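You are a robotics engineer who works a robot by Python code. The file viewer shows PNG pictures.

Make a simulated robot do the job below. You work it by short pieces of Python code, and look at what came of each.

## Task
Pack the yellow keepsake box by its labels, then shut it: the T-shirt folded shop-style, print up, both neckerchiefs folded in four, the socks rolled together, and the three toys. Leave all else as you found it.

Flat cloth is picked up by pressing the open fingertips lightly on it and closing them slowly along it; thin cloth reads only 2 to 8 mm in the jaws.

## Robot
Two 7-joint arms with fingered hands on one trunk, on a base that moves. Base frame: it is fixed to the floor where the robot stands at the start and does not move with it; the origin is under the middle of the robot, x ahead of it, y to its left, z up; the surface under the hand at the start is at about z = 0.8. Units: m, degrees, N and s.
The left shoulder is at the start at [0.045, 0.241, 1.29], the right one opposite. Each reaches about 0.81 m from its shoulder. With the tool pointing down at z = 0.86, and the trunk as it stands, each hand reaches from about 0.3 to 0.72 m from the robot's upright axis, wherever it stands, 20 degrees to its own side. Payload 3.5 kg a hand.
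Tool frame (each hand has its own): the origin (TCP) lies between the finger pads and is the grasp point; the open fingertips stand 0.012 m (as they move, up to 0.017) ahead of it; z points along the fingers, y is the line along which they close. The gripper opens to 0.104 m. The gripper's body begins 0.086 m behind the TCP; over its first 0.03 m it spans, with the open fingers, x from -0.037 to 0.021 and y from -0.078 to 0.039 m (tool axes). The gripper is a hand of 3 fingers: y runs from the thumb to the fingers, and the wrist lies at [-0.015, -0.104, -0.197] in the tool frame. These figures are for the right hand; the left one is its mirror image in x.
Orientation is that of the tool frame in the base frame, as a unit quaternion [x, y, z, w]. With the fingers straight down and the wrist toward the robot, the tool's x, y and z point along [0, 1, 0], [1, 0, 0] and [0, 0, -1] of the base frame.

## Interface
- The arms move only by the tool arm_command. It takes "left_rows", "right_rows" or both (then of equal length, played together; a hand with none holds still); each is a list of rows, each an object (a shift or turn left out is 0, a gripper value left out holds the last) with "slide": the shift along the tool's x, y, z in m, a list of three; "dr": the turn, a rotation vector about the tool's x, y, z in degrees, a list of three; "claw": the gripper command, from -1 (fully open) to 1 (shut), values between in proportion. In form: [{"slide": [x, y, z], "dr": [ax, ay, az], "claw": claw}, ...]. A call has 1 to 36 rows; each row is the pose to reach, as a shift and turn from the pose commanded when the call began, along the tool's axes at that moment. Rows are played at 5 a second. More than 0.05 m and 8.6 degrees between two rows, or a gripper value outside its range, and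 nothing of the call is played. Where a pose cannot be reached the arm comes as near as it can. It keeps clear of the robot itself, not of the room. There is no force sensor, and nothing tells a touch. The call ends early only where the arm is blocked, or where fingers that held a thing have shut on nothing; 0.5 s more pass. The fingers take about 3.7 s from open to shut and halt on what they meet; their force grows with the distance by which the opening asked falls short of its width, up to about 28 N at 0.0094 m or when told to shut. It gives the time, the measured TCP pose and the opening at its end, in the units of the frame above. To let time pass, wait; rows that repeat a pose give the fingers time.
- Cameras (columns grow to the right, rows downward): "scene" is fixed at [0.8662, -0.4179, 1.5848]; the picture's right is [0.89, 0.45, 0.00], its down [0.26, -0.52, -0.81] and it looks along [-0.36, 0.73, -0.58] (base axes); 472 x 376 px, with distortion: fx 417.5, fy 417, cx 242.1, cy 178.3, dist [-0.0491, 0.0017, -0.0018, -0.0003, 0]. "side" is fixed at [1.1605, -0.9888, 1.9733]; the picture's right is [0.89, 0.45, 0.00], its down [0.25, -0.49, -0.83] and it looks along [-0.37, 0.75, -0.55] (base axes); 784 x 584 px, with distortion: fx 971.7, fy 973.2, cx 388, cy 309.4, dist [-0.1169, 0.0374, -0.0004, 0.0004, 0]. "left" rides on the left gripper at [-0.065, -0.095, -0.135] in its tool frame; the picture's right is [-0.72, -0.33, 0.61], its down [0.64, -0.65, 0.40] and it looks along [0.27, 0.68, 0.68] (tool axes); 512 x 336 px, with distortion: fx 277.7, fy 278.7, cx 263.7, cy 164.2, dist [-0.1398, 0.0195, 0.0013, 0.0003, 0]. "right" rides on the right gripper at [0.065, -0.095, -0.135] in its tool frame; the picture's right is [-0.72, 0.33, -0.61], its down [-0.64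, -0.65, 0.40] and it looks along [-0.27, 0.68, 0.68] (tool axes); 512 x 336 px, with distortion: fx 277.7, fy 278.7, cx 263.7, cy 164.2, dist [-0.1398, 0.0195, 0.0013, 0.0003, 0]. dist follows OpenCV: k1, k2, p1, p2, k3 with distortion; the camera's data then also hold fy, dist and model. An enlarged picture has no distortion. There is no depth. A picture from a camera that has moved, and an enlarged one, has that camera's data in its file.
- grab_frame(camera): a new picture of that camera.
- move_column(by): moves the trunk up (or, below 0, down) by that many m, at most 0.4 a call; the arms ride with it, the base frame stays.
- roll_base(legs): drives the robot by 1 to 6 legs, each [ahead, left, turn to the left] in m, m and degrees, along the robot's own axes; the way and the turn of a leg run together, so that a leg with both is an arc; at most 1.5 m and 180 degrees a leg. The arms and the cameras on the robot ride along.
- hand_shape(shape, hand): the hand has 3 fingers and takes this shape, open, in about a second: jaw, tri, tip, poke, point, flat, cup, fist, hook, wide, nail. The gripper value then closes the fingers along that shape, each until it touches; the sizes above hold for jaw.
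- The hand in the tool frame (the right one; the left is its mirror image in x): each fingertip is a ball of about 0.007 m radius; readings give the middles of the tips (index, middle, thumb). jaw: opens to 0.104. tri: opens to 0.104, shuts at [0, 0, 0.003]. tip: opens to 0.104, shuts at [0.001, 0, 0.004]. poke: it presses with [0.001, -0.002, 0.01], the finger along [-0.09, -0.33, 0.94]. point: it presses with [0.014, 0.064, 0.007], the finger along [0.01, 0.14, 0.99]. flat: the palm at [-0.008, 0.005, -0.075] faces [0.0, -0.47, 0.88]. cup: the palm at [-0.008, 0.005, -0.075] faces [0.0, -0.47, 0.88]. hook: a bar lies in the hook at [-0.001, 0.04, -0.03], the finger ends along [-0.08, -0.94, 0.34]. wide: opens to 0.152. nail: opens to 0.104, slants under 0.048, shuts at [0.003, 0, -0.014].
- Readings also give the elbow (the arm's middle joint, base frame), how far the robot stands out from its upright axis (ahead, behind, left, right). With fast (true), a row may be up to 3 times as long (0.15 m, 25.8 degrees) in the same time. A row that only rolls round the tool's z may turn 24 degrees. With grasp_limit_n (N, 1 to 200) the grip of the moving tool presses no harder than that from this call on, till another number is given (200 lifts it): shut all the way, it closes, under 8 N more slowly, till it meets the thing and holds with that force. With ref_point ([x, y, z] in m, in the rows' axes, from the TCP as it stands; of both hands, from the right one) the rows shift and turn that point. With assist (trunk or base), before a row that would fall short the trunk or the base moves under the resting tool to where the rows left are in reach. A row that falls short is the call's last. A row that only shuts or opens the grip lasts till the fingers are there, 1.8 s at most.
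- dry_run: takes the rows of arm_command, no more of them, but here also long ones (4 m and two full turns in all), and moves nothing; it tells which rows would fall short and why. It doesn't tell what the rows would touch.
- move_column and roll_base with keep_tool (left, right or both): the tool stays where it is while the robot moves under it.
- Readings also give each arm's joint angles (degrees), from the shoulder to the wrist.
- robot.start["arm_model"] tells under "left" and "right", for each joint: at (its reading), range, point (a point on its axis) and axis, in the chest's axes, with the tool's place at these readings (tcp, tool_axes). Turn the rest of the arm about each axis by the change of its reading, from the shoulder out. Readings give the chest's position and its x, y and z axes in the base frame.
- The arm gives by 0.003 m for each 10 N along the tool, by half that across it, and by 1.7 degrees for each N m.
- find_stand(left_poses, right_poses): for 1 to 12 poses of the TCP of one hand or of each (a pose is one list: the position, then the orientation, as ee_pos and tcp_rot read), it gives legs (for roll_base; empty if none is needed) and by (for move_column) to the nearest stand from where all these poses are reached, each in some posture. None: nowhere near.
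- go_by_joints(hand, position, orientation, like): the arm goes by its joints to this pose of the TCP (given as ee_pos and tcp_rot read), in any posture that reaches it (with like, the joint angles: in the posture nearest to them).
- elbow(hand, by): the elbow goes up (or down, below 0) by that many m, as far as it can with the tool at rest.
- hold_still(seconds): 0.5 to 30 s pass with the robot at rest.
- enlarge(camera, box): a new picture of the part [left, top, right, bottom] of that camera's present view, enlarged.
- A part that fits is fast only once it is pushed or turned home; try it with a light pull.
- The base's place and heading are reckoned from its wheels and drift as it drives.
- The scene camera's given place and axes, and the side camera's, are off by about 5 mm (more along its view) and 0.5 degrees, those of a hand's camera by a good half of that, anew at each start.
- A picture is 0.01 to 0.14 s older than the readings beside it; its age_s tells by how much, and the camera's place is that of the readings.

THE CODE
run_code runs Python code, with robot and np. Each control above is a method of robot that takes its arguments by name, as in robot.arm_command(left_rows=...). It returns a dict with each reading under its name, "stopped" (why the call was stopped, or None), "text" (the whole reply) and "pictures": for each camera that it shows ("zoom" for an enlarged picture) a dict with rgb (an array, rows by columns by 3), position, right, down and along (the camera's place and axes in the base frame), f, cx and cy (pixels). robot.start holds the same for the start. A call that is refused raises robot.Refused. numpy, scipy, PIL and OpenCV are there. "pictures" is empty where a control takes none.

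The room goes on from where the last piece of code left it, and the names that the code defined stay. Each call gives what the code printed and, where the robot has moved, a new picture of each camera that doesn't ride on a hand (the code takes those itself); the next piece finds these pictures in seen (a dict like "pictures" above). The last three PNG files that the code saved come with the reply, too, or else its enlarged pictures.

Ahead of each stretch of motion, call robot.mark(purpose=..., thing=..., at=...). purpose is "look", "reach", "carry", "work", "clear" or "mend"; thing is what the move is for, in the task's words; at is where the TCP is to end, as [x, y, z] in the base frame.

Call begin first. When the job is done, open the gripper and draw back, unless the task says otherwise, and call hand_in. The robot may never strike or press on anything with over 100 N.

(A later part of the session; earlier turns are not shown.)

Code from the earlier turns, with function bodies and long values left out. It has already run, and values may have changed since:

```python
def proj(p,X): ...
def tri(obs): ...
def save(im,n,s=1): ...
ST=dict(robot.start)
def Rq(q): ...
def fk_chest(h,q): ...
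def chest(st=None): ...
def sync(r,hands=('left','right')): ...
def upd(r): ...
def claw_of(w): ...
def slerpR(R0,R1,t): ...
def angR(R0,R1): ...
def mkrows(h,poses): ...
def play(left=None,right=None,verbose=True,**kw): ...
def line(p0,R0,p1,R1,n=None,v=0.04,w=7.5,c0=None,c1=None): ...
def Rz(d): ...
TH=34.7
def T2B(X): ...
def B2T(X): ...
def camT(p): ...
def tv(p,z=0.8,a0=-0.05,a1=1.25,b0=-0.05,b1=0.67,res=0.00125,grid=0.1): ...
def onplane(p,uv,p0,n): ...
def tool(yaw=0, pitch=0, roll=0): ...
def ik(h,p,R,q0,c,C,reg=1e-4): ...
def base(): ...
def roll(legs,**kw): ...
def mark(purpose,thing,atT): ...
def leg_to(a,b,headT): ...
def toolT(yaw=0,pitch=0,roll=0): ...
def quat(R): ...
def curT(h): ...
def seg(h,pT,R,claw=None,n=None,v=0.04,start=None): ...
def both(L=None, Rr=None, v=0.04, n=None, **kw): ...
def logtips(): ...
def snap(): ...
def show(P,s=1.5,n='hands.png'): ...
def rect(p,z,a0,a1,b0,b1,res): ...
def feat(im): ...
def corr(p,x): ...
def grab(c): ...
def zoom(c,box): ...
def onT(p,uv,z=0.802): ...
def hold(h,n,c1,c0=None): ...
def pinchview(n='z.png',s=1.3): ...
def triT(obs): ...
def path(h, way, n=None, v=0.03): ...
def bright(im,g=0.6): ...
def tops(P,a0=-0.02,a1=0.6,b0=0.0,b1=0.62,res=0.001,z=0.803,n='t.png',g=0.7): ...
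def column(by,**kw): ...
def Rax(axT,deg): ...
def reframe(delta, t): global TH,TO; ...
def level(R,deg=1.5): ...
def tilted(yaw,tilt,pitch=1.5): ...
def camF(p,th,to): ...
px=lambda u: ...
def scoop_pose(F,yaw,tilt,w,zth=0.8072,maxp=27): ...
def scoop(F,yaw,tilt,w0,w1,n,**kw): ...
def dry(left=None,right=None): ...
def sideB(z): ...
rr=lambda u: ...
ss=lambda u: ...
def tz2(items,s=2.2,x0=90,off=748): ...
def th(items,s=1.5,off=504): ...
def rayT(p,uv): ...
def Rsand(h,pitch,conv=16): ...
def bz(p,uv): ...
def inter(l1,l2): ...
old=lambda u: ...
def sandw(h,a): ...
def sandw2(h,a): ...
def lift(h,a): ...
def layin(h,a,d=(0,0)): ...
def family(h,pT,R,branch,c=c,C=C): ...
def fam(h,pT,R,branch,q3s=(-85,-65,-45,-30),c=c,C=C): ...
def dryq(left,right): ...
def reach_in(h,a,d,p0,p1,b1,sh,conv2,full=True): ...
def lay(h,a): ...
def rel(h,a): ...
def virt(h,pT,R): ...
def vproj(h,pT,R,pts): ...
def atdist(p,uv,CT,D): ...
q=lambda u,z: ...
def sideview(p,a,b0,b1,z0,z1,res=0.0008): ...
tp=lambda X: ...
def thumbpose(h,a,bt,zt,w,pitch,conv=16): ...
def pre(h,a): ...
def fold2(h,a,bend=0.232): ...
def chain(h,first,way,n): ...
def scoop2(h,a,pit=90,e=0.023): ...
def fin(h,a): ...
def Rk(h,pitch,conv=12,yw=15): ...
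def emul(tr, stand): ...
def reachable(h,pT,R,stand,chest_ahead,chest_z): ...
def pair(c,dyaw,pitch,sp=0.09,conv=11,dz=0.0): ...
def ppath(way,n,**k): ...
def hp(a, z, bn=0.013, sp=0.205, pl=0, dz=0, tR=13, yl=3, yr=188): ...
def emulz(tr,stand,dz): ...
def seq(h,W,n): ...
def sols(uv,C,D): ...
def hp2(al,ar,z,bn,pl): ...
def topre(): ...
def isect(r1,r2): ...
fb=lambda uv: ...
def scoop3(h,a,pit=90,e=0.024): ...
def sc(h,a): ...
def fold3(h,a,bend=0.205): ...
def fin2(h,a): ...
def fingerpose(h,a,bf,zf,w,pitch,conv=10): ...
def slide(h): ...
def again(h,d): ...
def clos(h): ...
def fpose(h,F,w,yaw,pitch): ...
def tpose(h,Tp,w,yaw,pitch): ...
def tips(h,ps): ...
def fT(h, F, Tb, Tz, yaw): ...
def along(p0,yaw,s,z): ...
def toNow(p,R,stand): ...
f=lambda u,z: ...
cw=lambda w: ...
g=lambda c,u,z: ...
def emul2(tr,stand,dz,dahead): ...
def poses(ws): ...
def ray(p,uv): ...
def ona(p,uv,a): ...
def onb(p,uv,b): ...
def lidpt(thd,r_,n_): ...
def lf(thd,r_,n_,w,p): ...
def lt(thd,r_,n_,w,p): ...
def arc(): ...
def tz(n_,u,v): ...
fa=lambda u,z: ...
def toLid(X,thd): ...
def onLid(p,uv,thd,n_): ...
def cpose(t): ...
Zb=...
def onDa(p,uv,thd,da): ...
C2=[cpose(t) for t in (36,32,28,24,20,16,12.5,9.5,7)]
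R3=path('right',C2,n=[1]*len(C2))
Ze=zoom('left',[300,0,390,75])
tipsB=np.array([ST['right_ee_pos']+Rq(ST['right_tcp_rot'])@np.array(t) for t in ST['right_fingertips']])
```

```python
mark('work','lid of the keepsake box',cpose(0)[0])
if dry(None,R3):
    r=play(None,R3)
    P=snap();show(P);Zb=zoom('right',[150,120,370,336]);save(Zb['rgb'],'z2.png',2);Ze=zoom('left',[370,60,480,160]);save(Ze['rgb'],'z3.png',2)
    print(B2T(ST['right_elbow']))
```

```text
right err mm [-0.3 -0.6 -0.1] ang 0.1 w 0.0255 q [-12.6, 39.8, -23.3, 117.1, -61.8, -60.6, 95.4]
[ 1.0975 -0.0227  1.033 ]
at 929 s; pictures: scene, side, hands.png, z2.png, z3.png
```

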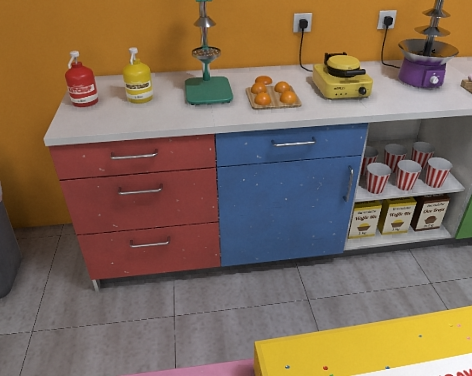

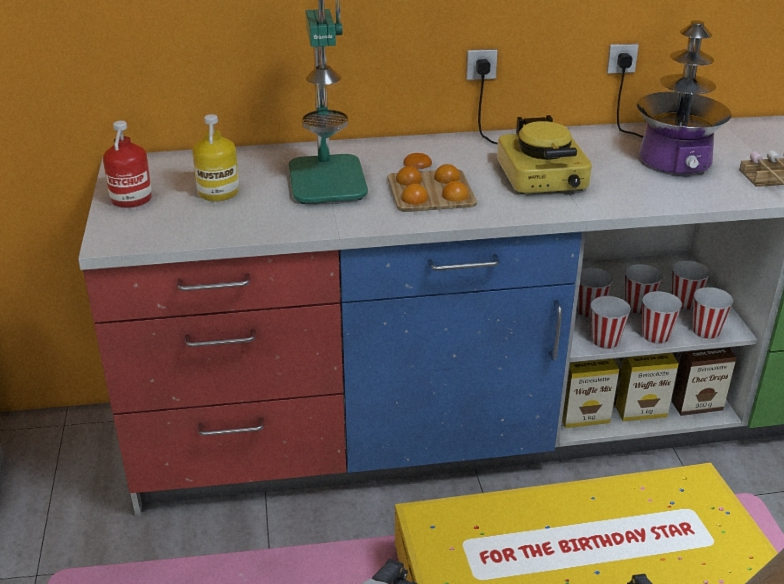

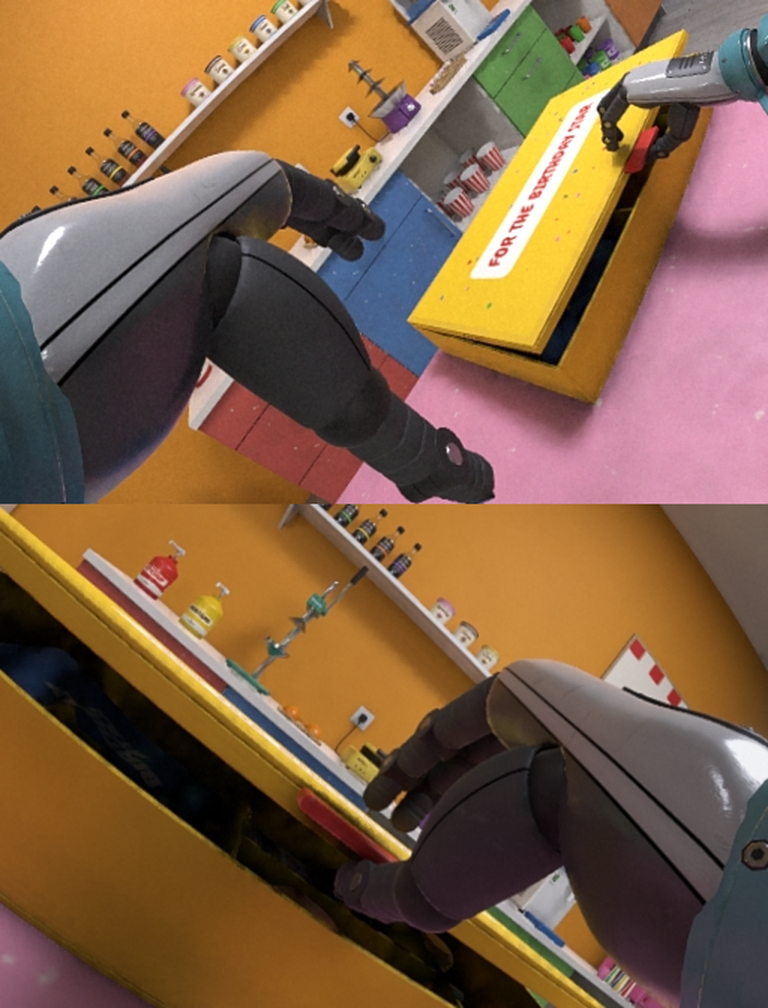

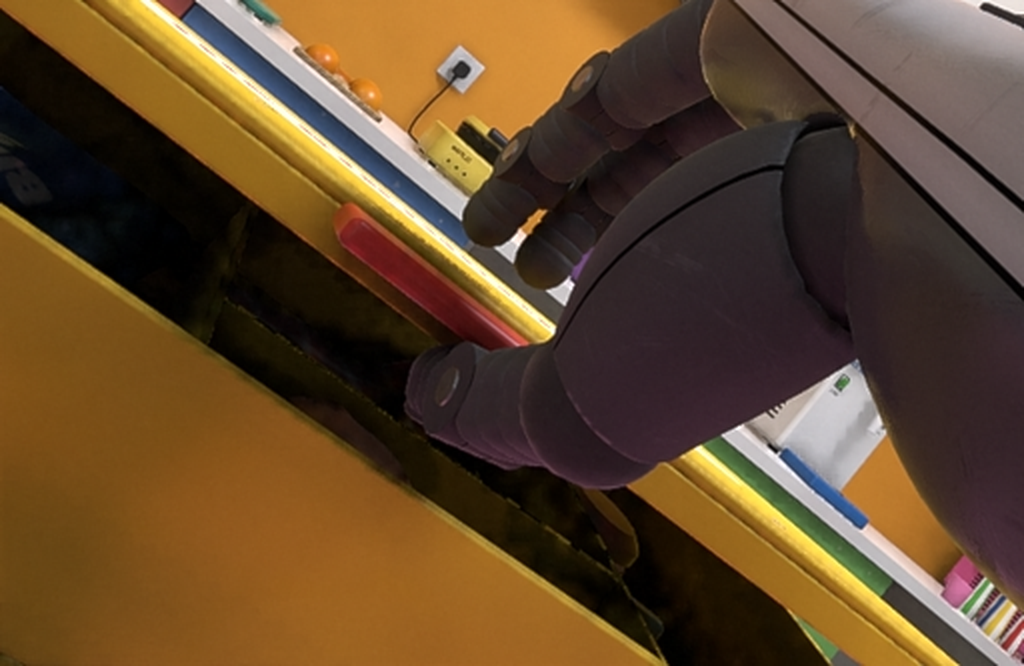

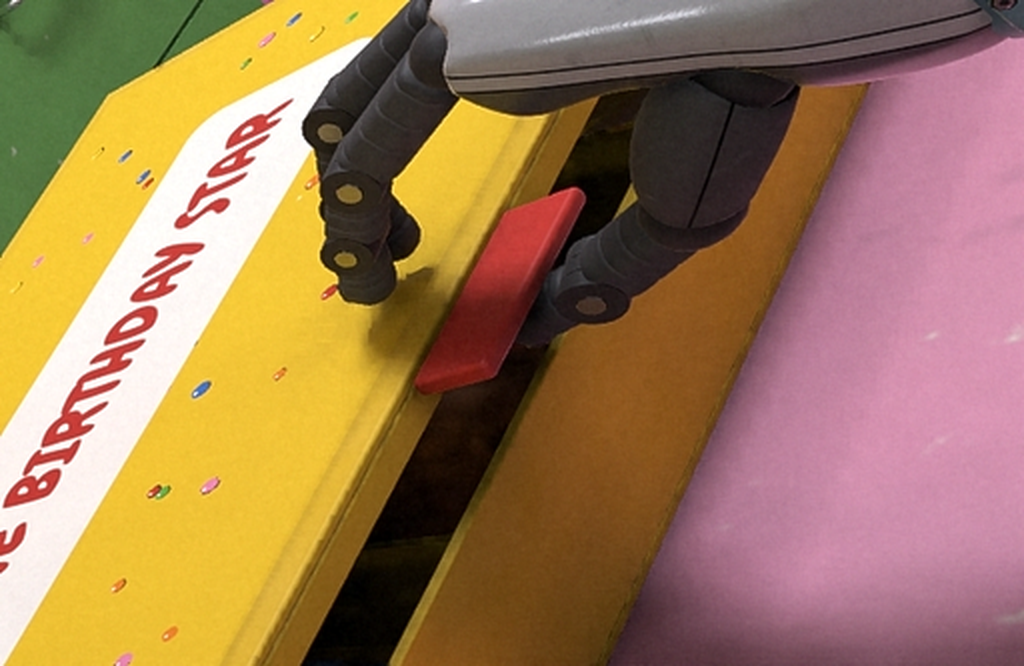

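```python
mark('work','lid of the keepsake box',cpose(0)[0])
R4=path('right',[cpose(4),cpose(1.5),cpose(0)],n=[2,2,2])
if dry(None,R4):
    r=play(None,R4);print(ST['right_fingertips'])
    for t in ST['right_fingertips']: print(toLid(B2T(ST['right_ee_pos']+Rq(ST['right_tcp_rot'])@np.array(t)),0))
    P=snap();show(P);Zb=zoom('right',[100,80,370,336]);save(Zb['rgb'],'z2.png',2);Ze=zoom('left',[380,70,490,170]);save(Ze['rgb'],'z3.png',2)
```

```text
right err mm [-0.7  0.   0.5] ang 0.2 w 0.0266 q [-11.8, 36.3, -25.6, 107.9, -71.7, -58.6, 104.7]
[[0.0064, 0.0211, 0.0038], [-0.0114, 0.0204, 0.0045], [0.0007, -0.022, 0.0029]]
[-0.007   0.2788  0.0251]
[0.0108 0.2787 0.0241]
[-0.0013  0.3071 -0.0075]
at 931 s; pictures: scene, side, hands.png, z2.png, z3.png
```

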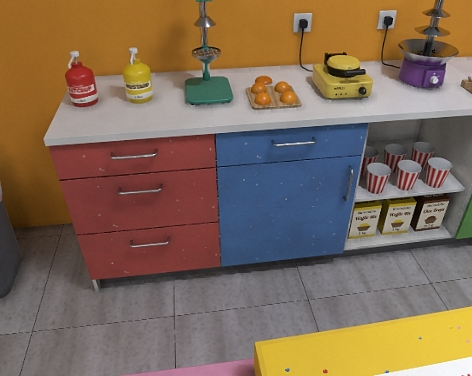

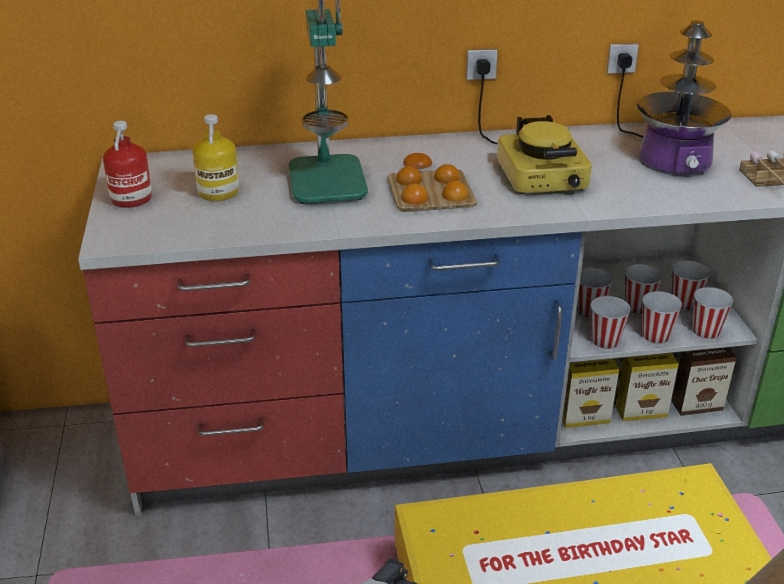

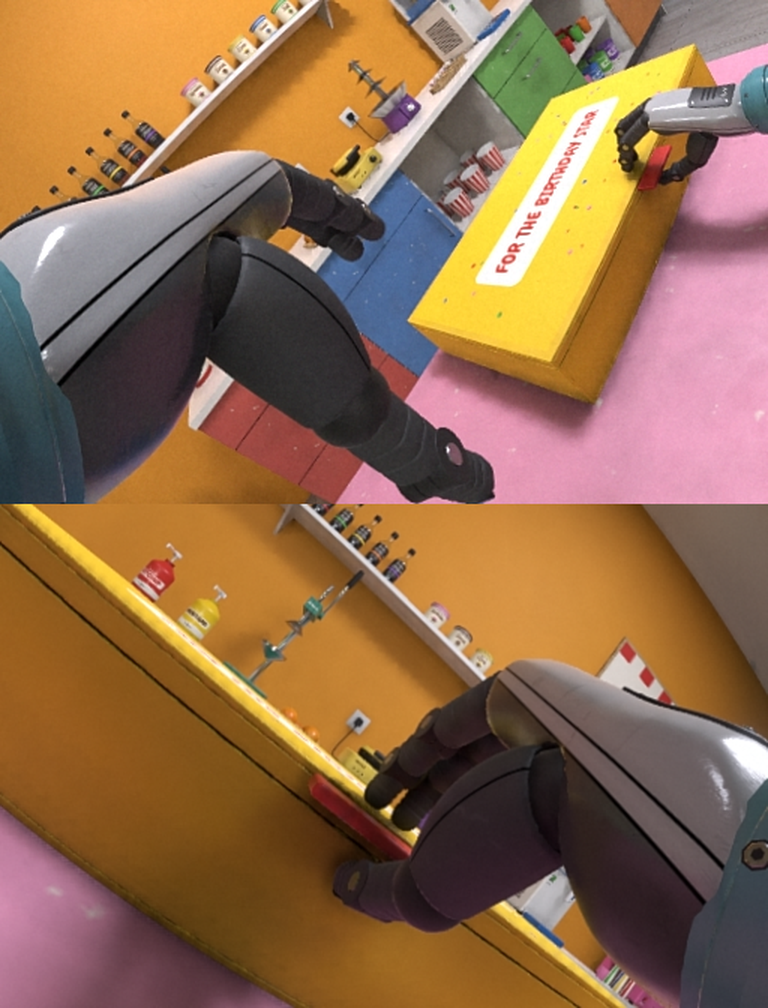

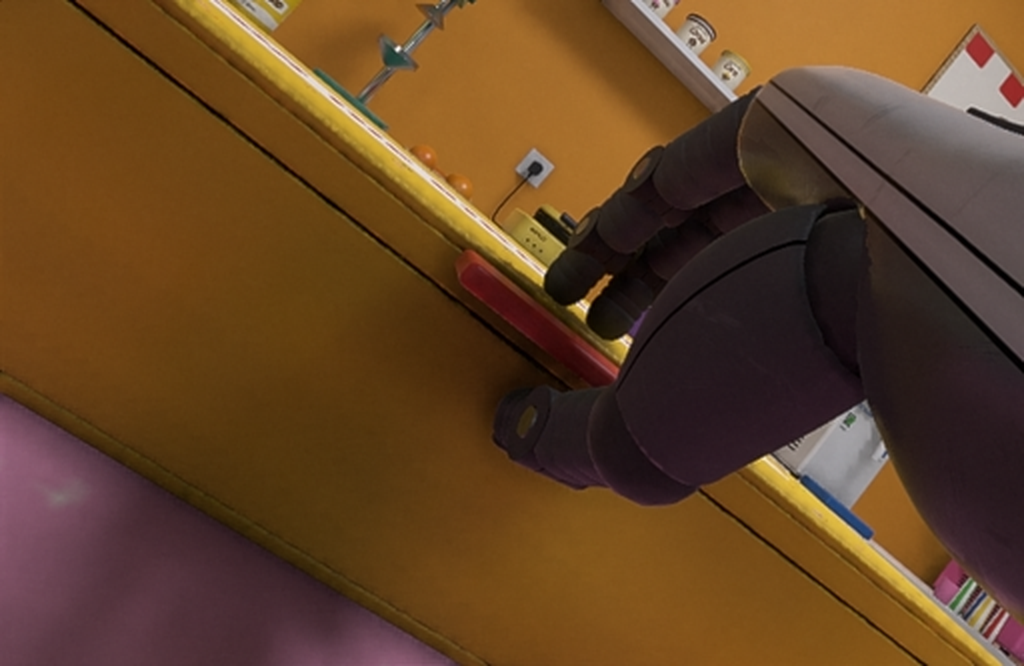

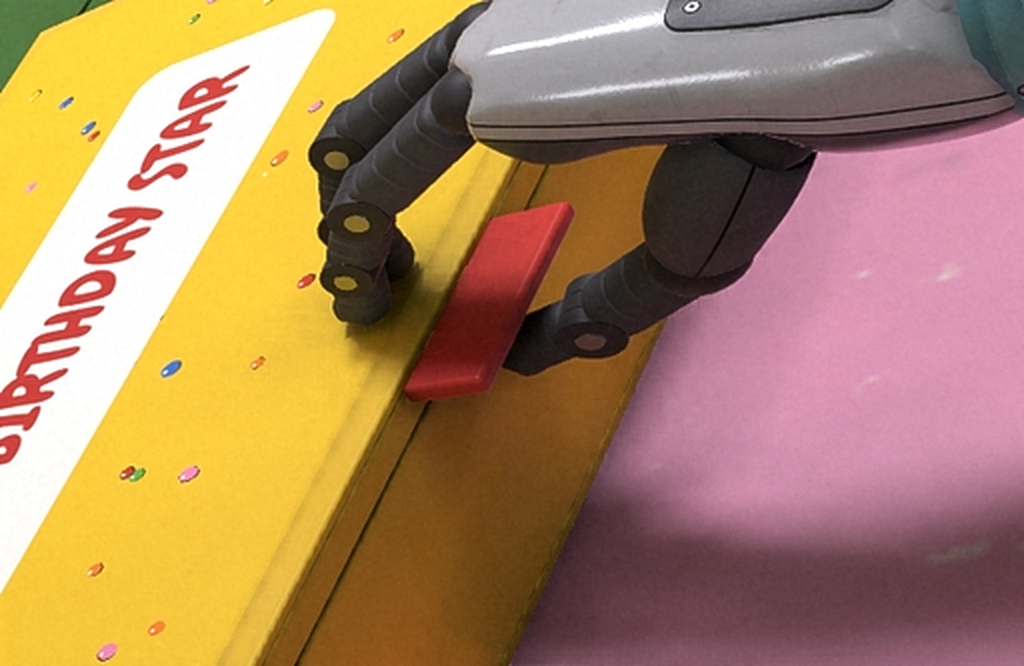

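```python
p0=cpose(0)
mark('work','lid of the keepsake box',p0[0]-[0,0,0.006])
R5=path('right',[(p0[0]-[0,0,0.0065],p0[1])],n=[3])
if dry(None,R5):
    r=play(None,R5,grasp_limit_n=20);print(ST['right_fingertips'])
    for t in ST['right_fingertips']: print(toLid(B2T(ST['right_ee_pos']+Rq(ST['right_tcp_rot'])@np.array(t)),0))
    Ze0=Ze;Zb=zoom('right',[100,80,370,336]);save(Zb['rgb'],'z2.png',2);Ze=zoom('left',[380,70,490,170]);save(Ze['rgb'],'z3.png',2)
```

```text
right err mm [-0.3 -1.1  4.7] ang 0.9 w 0.0292 q [-11.7, 35.8, -26.0, 106.8, -73.3, -58.7, 105.8]
[[0.0066, 0.022, 0.0041], [-0.0113, 0.0232, 0.0038], [0.0007, -0.022, 0.0029]]
[-0.0075  0.2793  0.0235]
[0.0104 0.2788 0.0246]
[-0.0016  0.308  -0.0099]
at 932 s; pictures: scene, side, z2.png, z3.png
```

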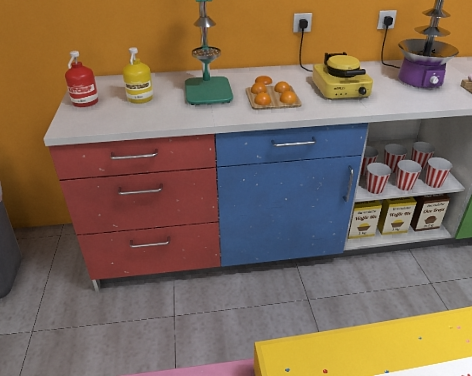

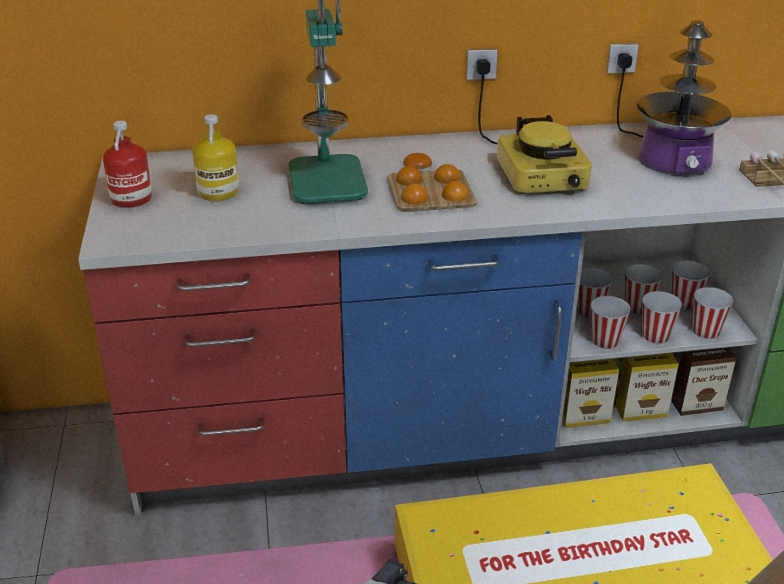

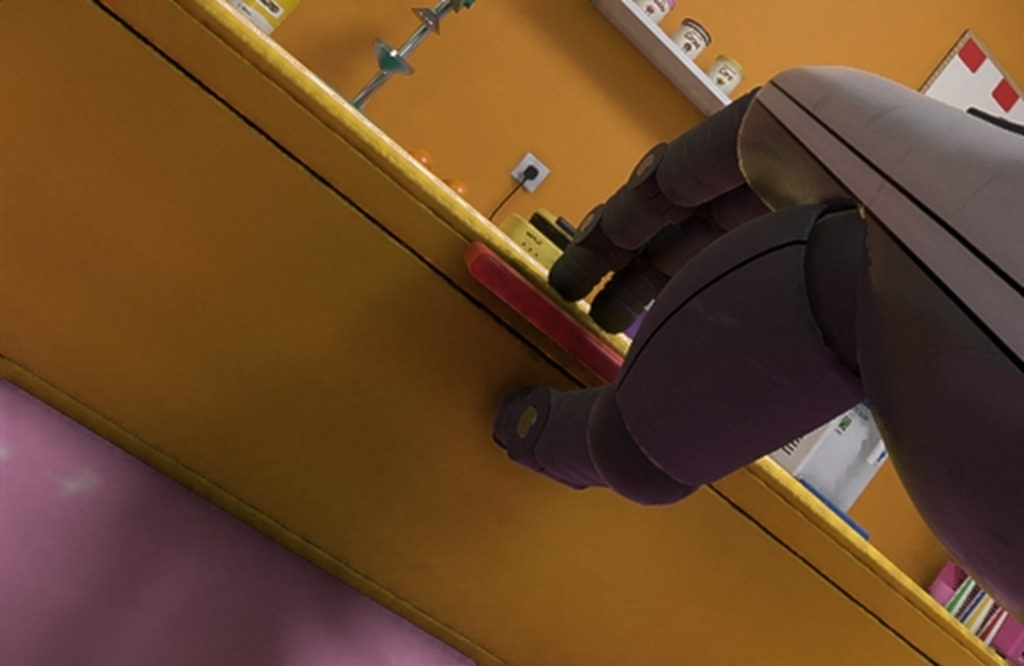

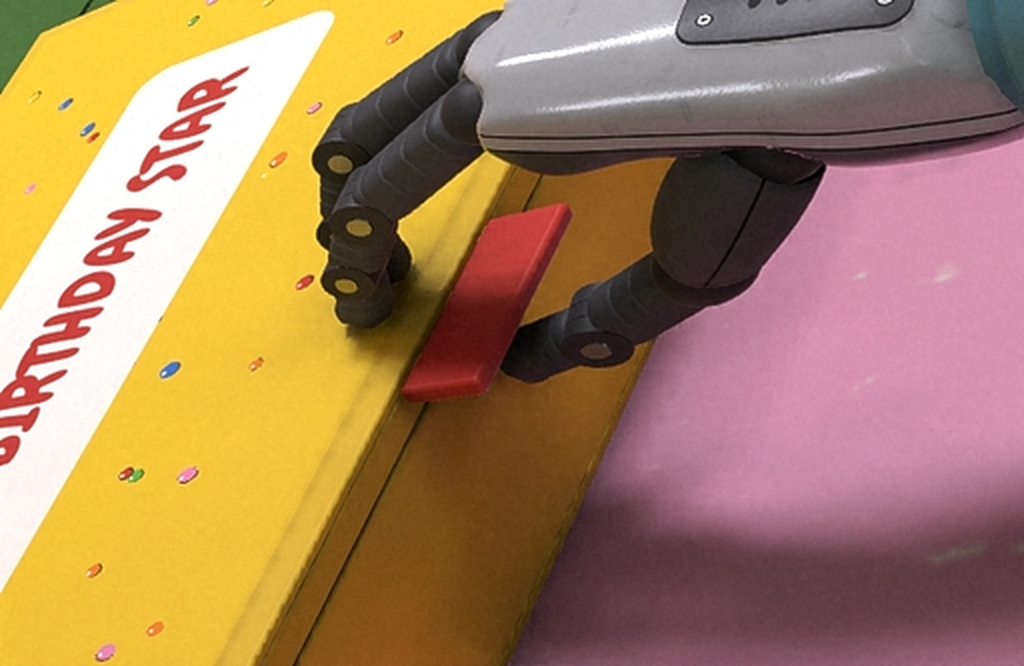

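```python
pe=np.array([0.87,0.22,0.98])
mark('clear','lid of the keepsake box',pe)
R6=path('right',[(p0[0]+[0,-0.002,-0.001],p0[1],claw_of(0.036)),(p0[0]+[0.001,-0.045,0.0],toolT(91.4,48,0),claw_of(0.06)),(p0[0]+[0.012,-0.075,0.035],toolT(94,38,0),claw_of(0.085)),(pe,toolT(100,20,0),-1.0)],n=[2,4,3,5])
if dry(None,R6):
    r=play(None,R6)
    P=snap();show(P);Za=zoom('left',[250,10,500,290]);save(Za['rgb'],'z3.png',2)
    print(curT('left'),curT('right'),ST['left_gripper_width'],ST['right_gripper_width'])
```

```text
right hand would fall short: row 12, 13, 14 (row 12: joint 4 at its end (1 is at the shoulder); short by 0.01 m and 2.0 degrees; the last pose is in reach with the trunk moved by 0.1 m; with assist the robot looks for a place from which the rows are in reach)
at 932 s; pictures: scene, side
```

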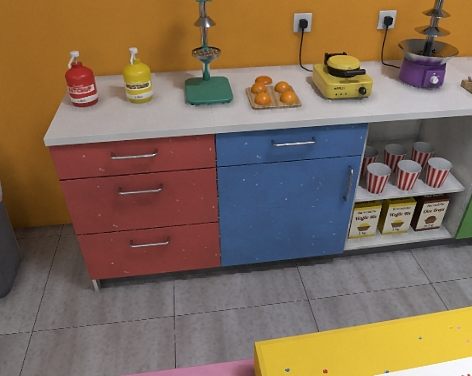

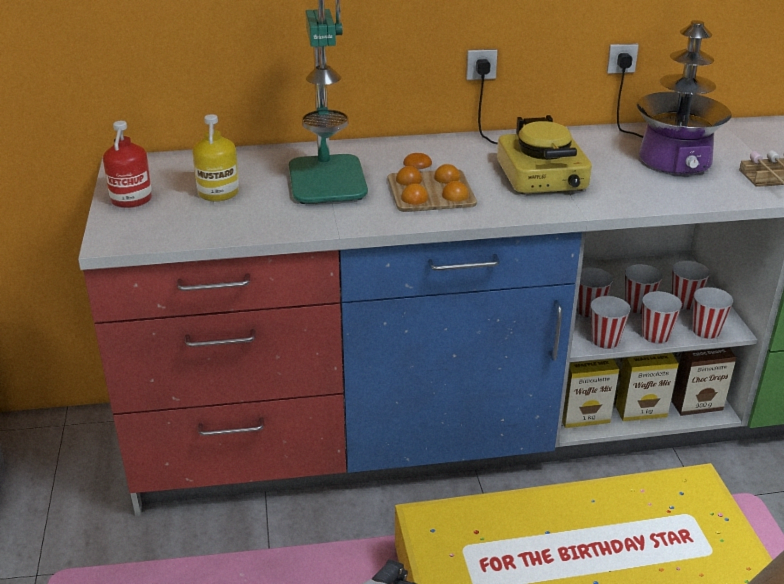

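```python
pe=np.array([1.03,0.20,1.01])
mark('clear','lid of the keepsake box',pe)
R6=path('right',[(p0[0]+[0,-0.002,-0.001],p0[1],claw_of(0.036)),(p0[0]+[0.001,-0.045,0.0],toolT(91.4,48,0),claw_of(0.06)),(p0[0]+[0.05,-0.075,0.025],toolT(102,40,0),claw_of(0.08)),(pe,toolT(128,18,0),-1.0)],n=[2,4,3,7])
if dry(None,R6):
    r=play(None,R6)
    P=snap();show(P);Za=zoom('left',[250,10,500,290]);save(Za['rgb'],'z3.png',2)
    print(curT('left'),curT('right'),ST['left_gripper_width'],ST['right_gripper_width'])
```

```text
right hand would fall short: row 16 (row 16: joint 7 at its end (1 is at the shoulder); short by 0.016 m and 3.0 degrees; another posture of the arm reaches the last pose; with assist the robot looks for a place from which the rows are in reach)
at 932 s; pictures: scene, side
```

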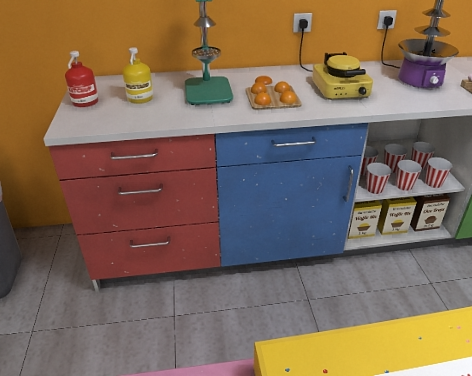

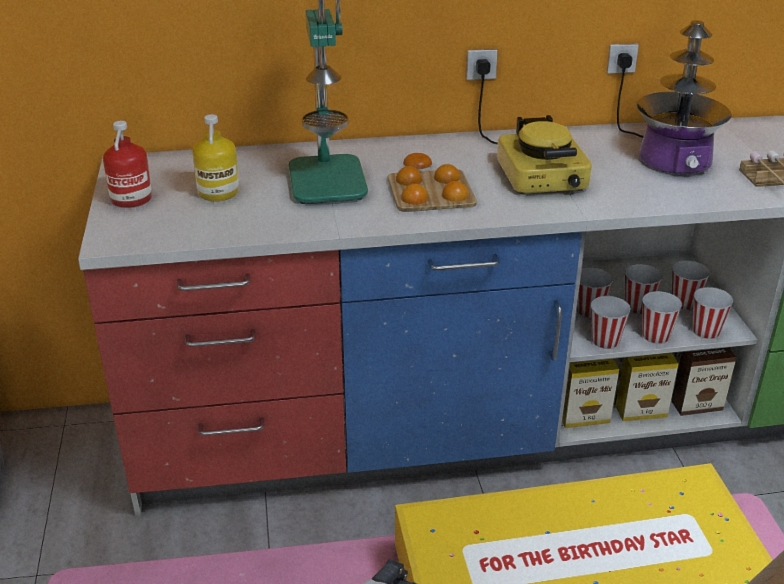

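```python
done=False
for pe,yw,pt in (((0.95,0.23,1.01),130,25),((0.93,0.23,1.0),135,28),((0.98,0.22,1.0),130,30),((0.9,0.22,0.98),135,28)):
    R6=path('right',[(p0[0]+[0,-0.002,-0.001],p0[1],claw_of(0.036)),(p0[0]+[0.001,-0.045,0.0],toolT(91.4,48,0),claw_of(0.06)),(p0[0]+[0.03,-0.07,0.03],toolT(104,42,0),claw_of(0.08)),(pe,toolT(yw,pt,0),-1.0)],n=[2,4,3,7])
    if dry(None,R6):
        mark('clear','lid of the keepsake box',pe);r=play(None,R6);done=True;break
if done:
    P=snap();show(P);Za=zoom('left',[250,10,500,290]);save(Za['rgb'],'z3.png',2)
    print(curT('left'),curT('right'),ST['left_gripper_width'],ST['right_gripper_width'])
```

```text
right err mm [-0.3 -0.2  0.2] ang 0.2 w 0.0973 q [-66.5, 39.4, 53.6, 137.1, 83.1, -24.6, -23.3]
[0.4907 0.1967 1.1095] [0.95 0.23 1.01] 0.1117 0.0973
at 938 s; pictures: scene, side, hands.png, z3.png
```

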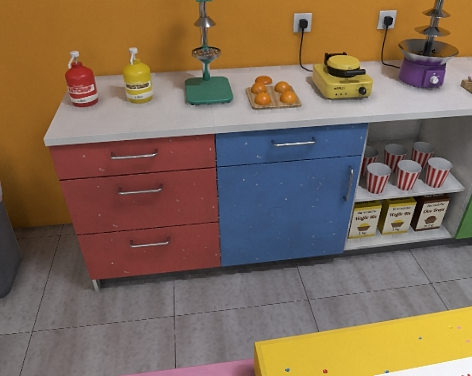

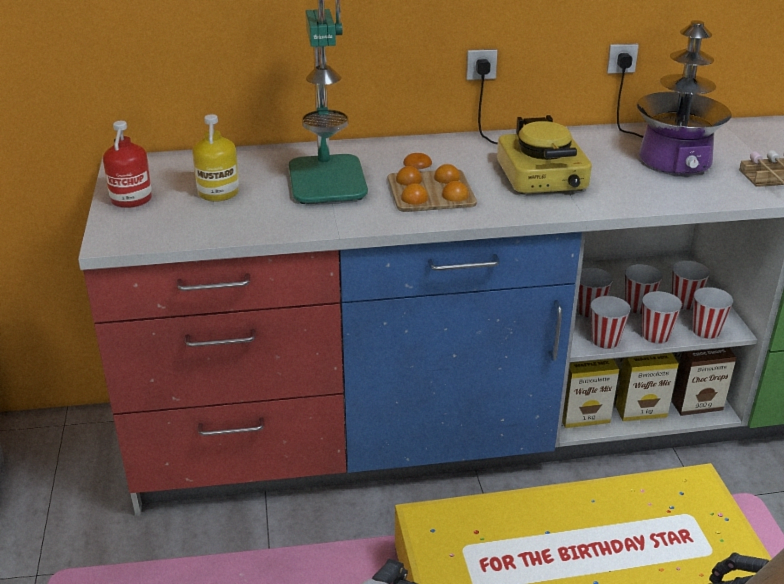

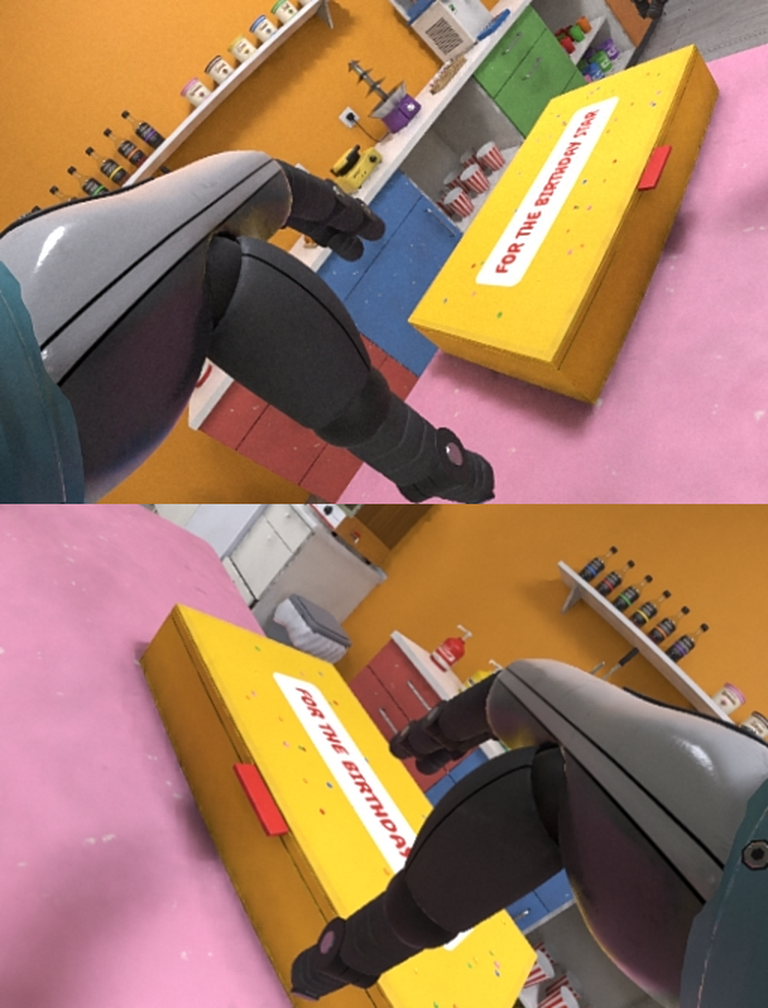

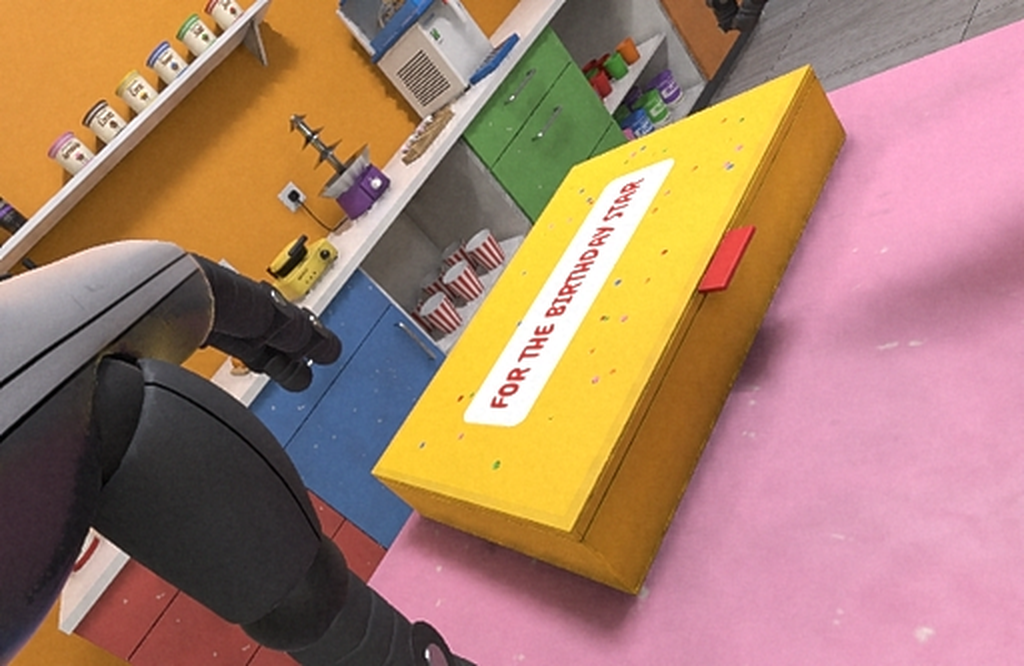

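Request:
hand_in()

```text
Handed in.
```

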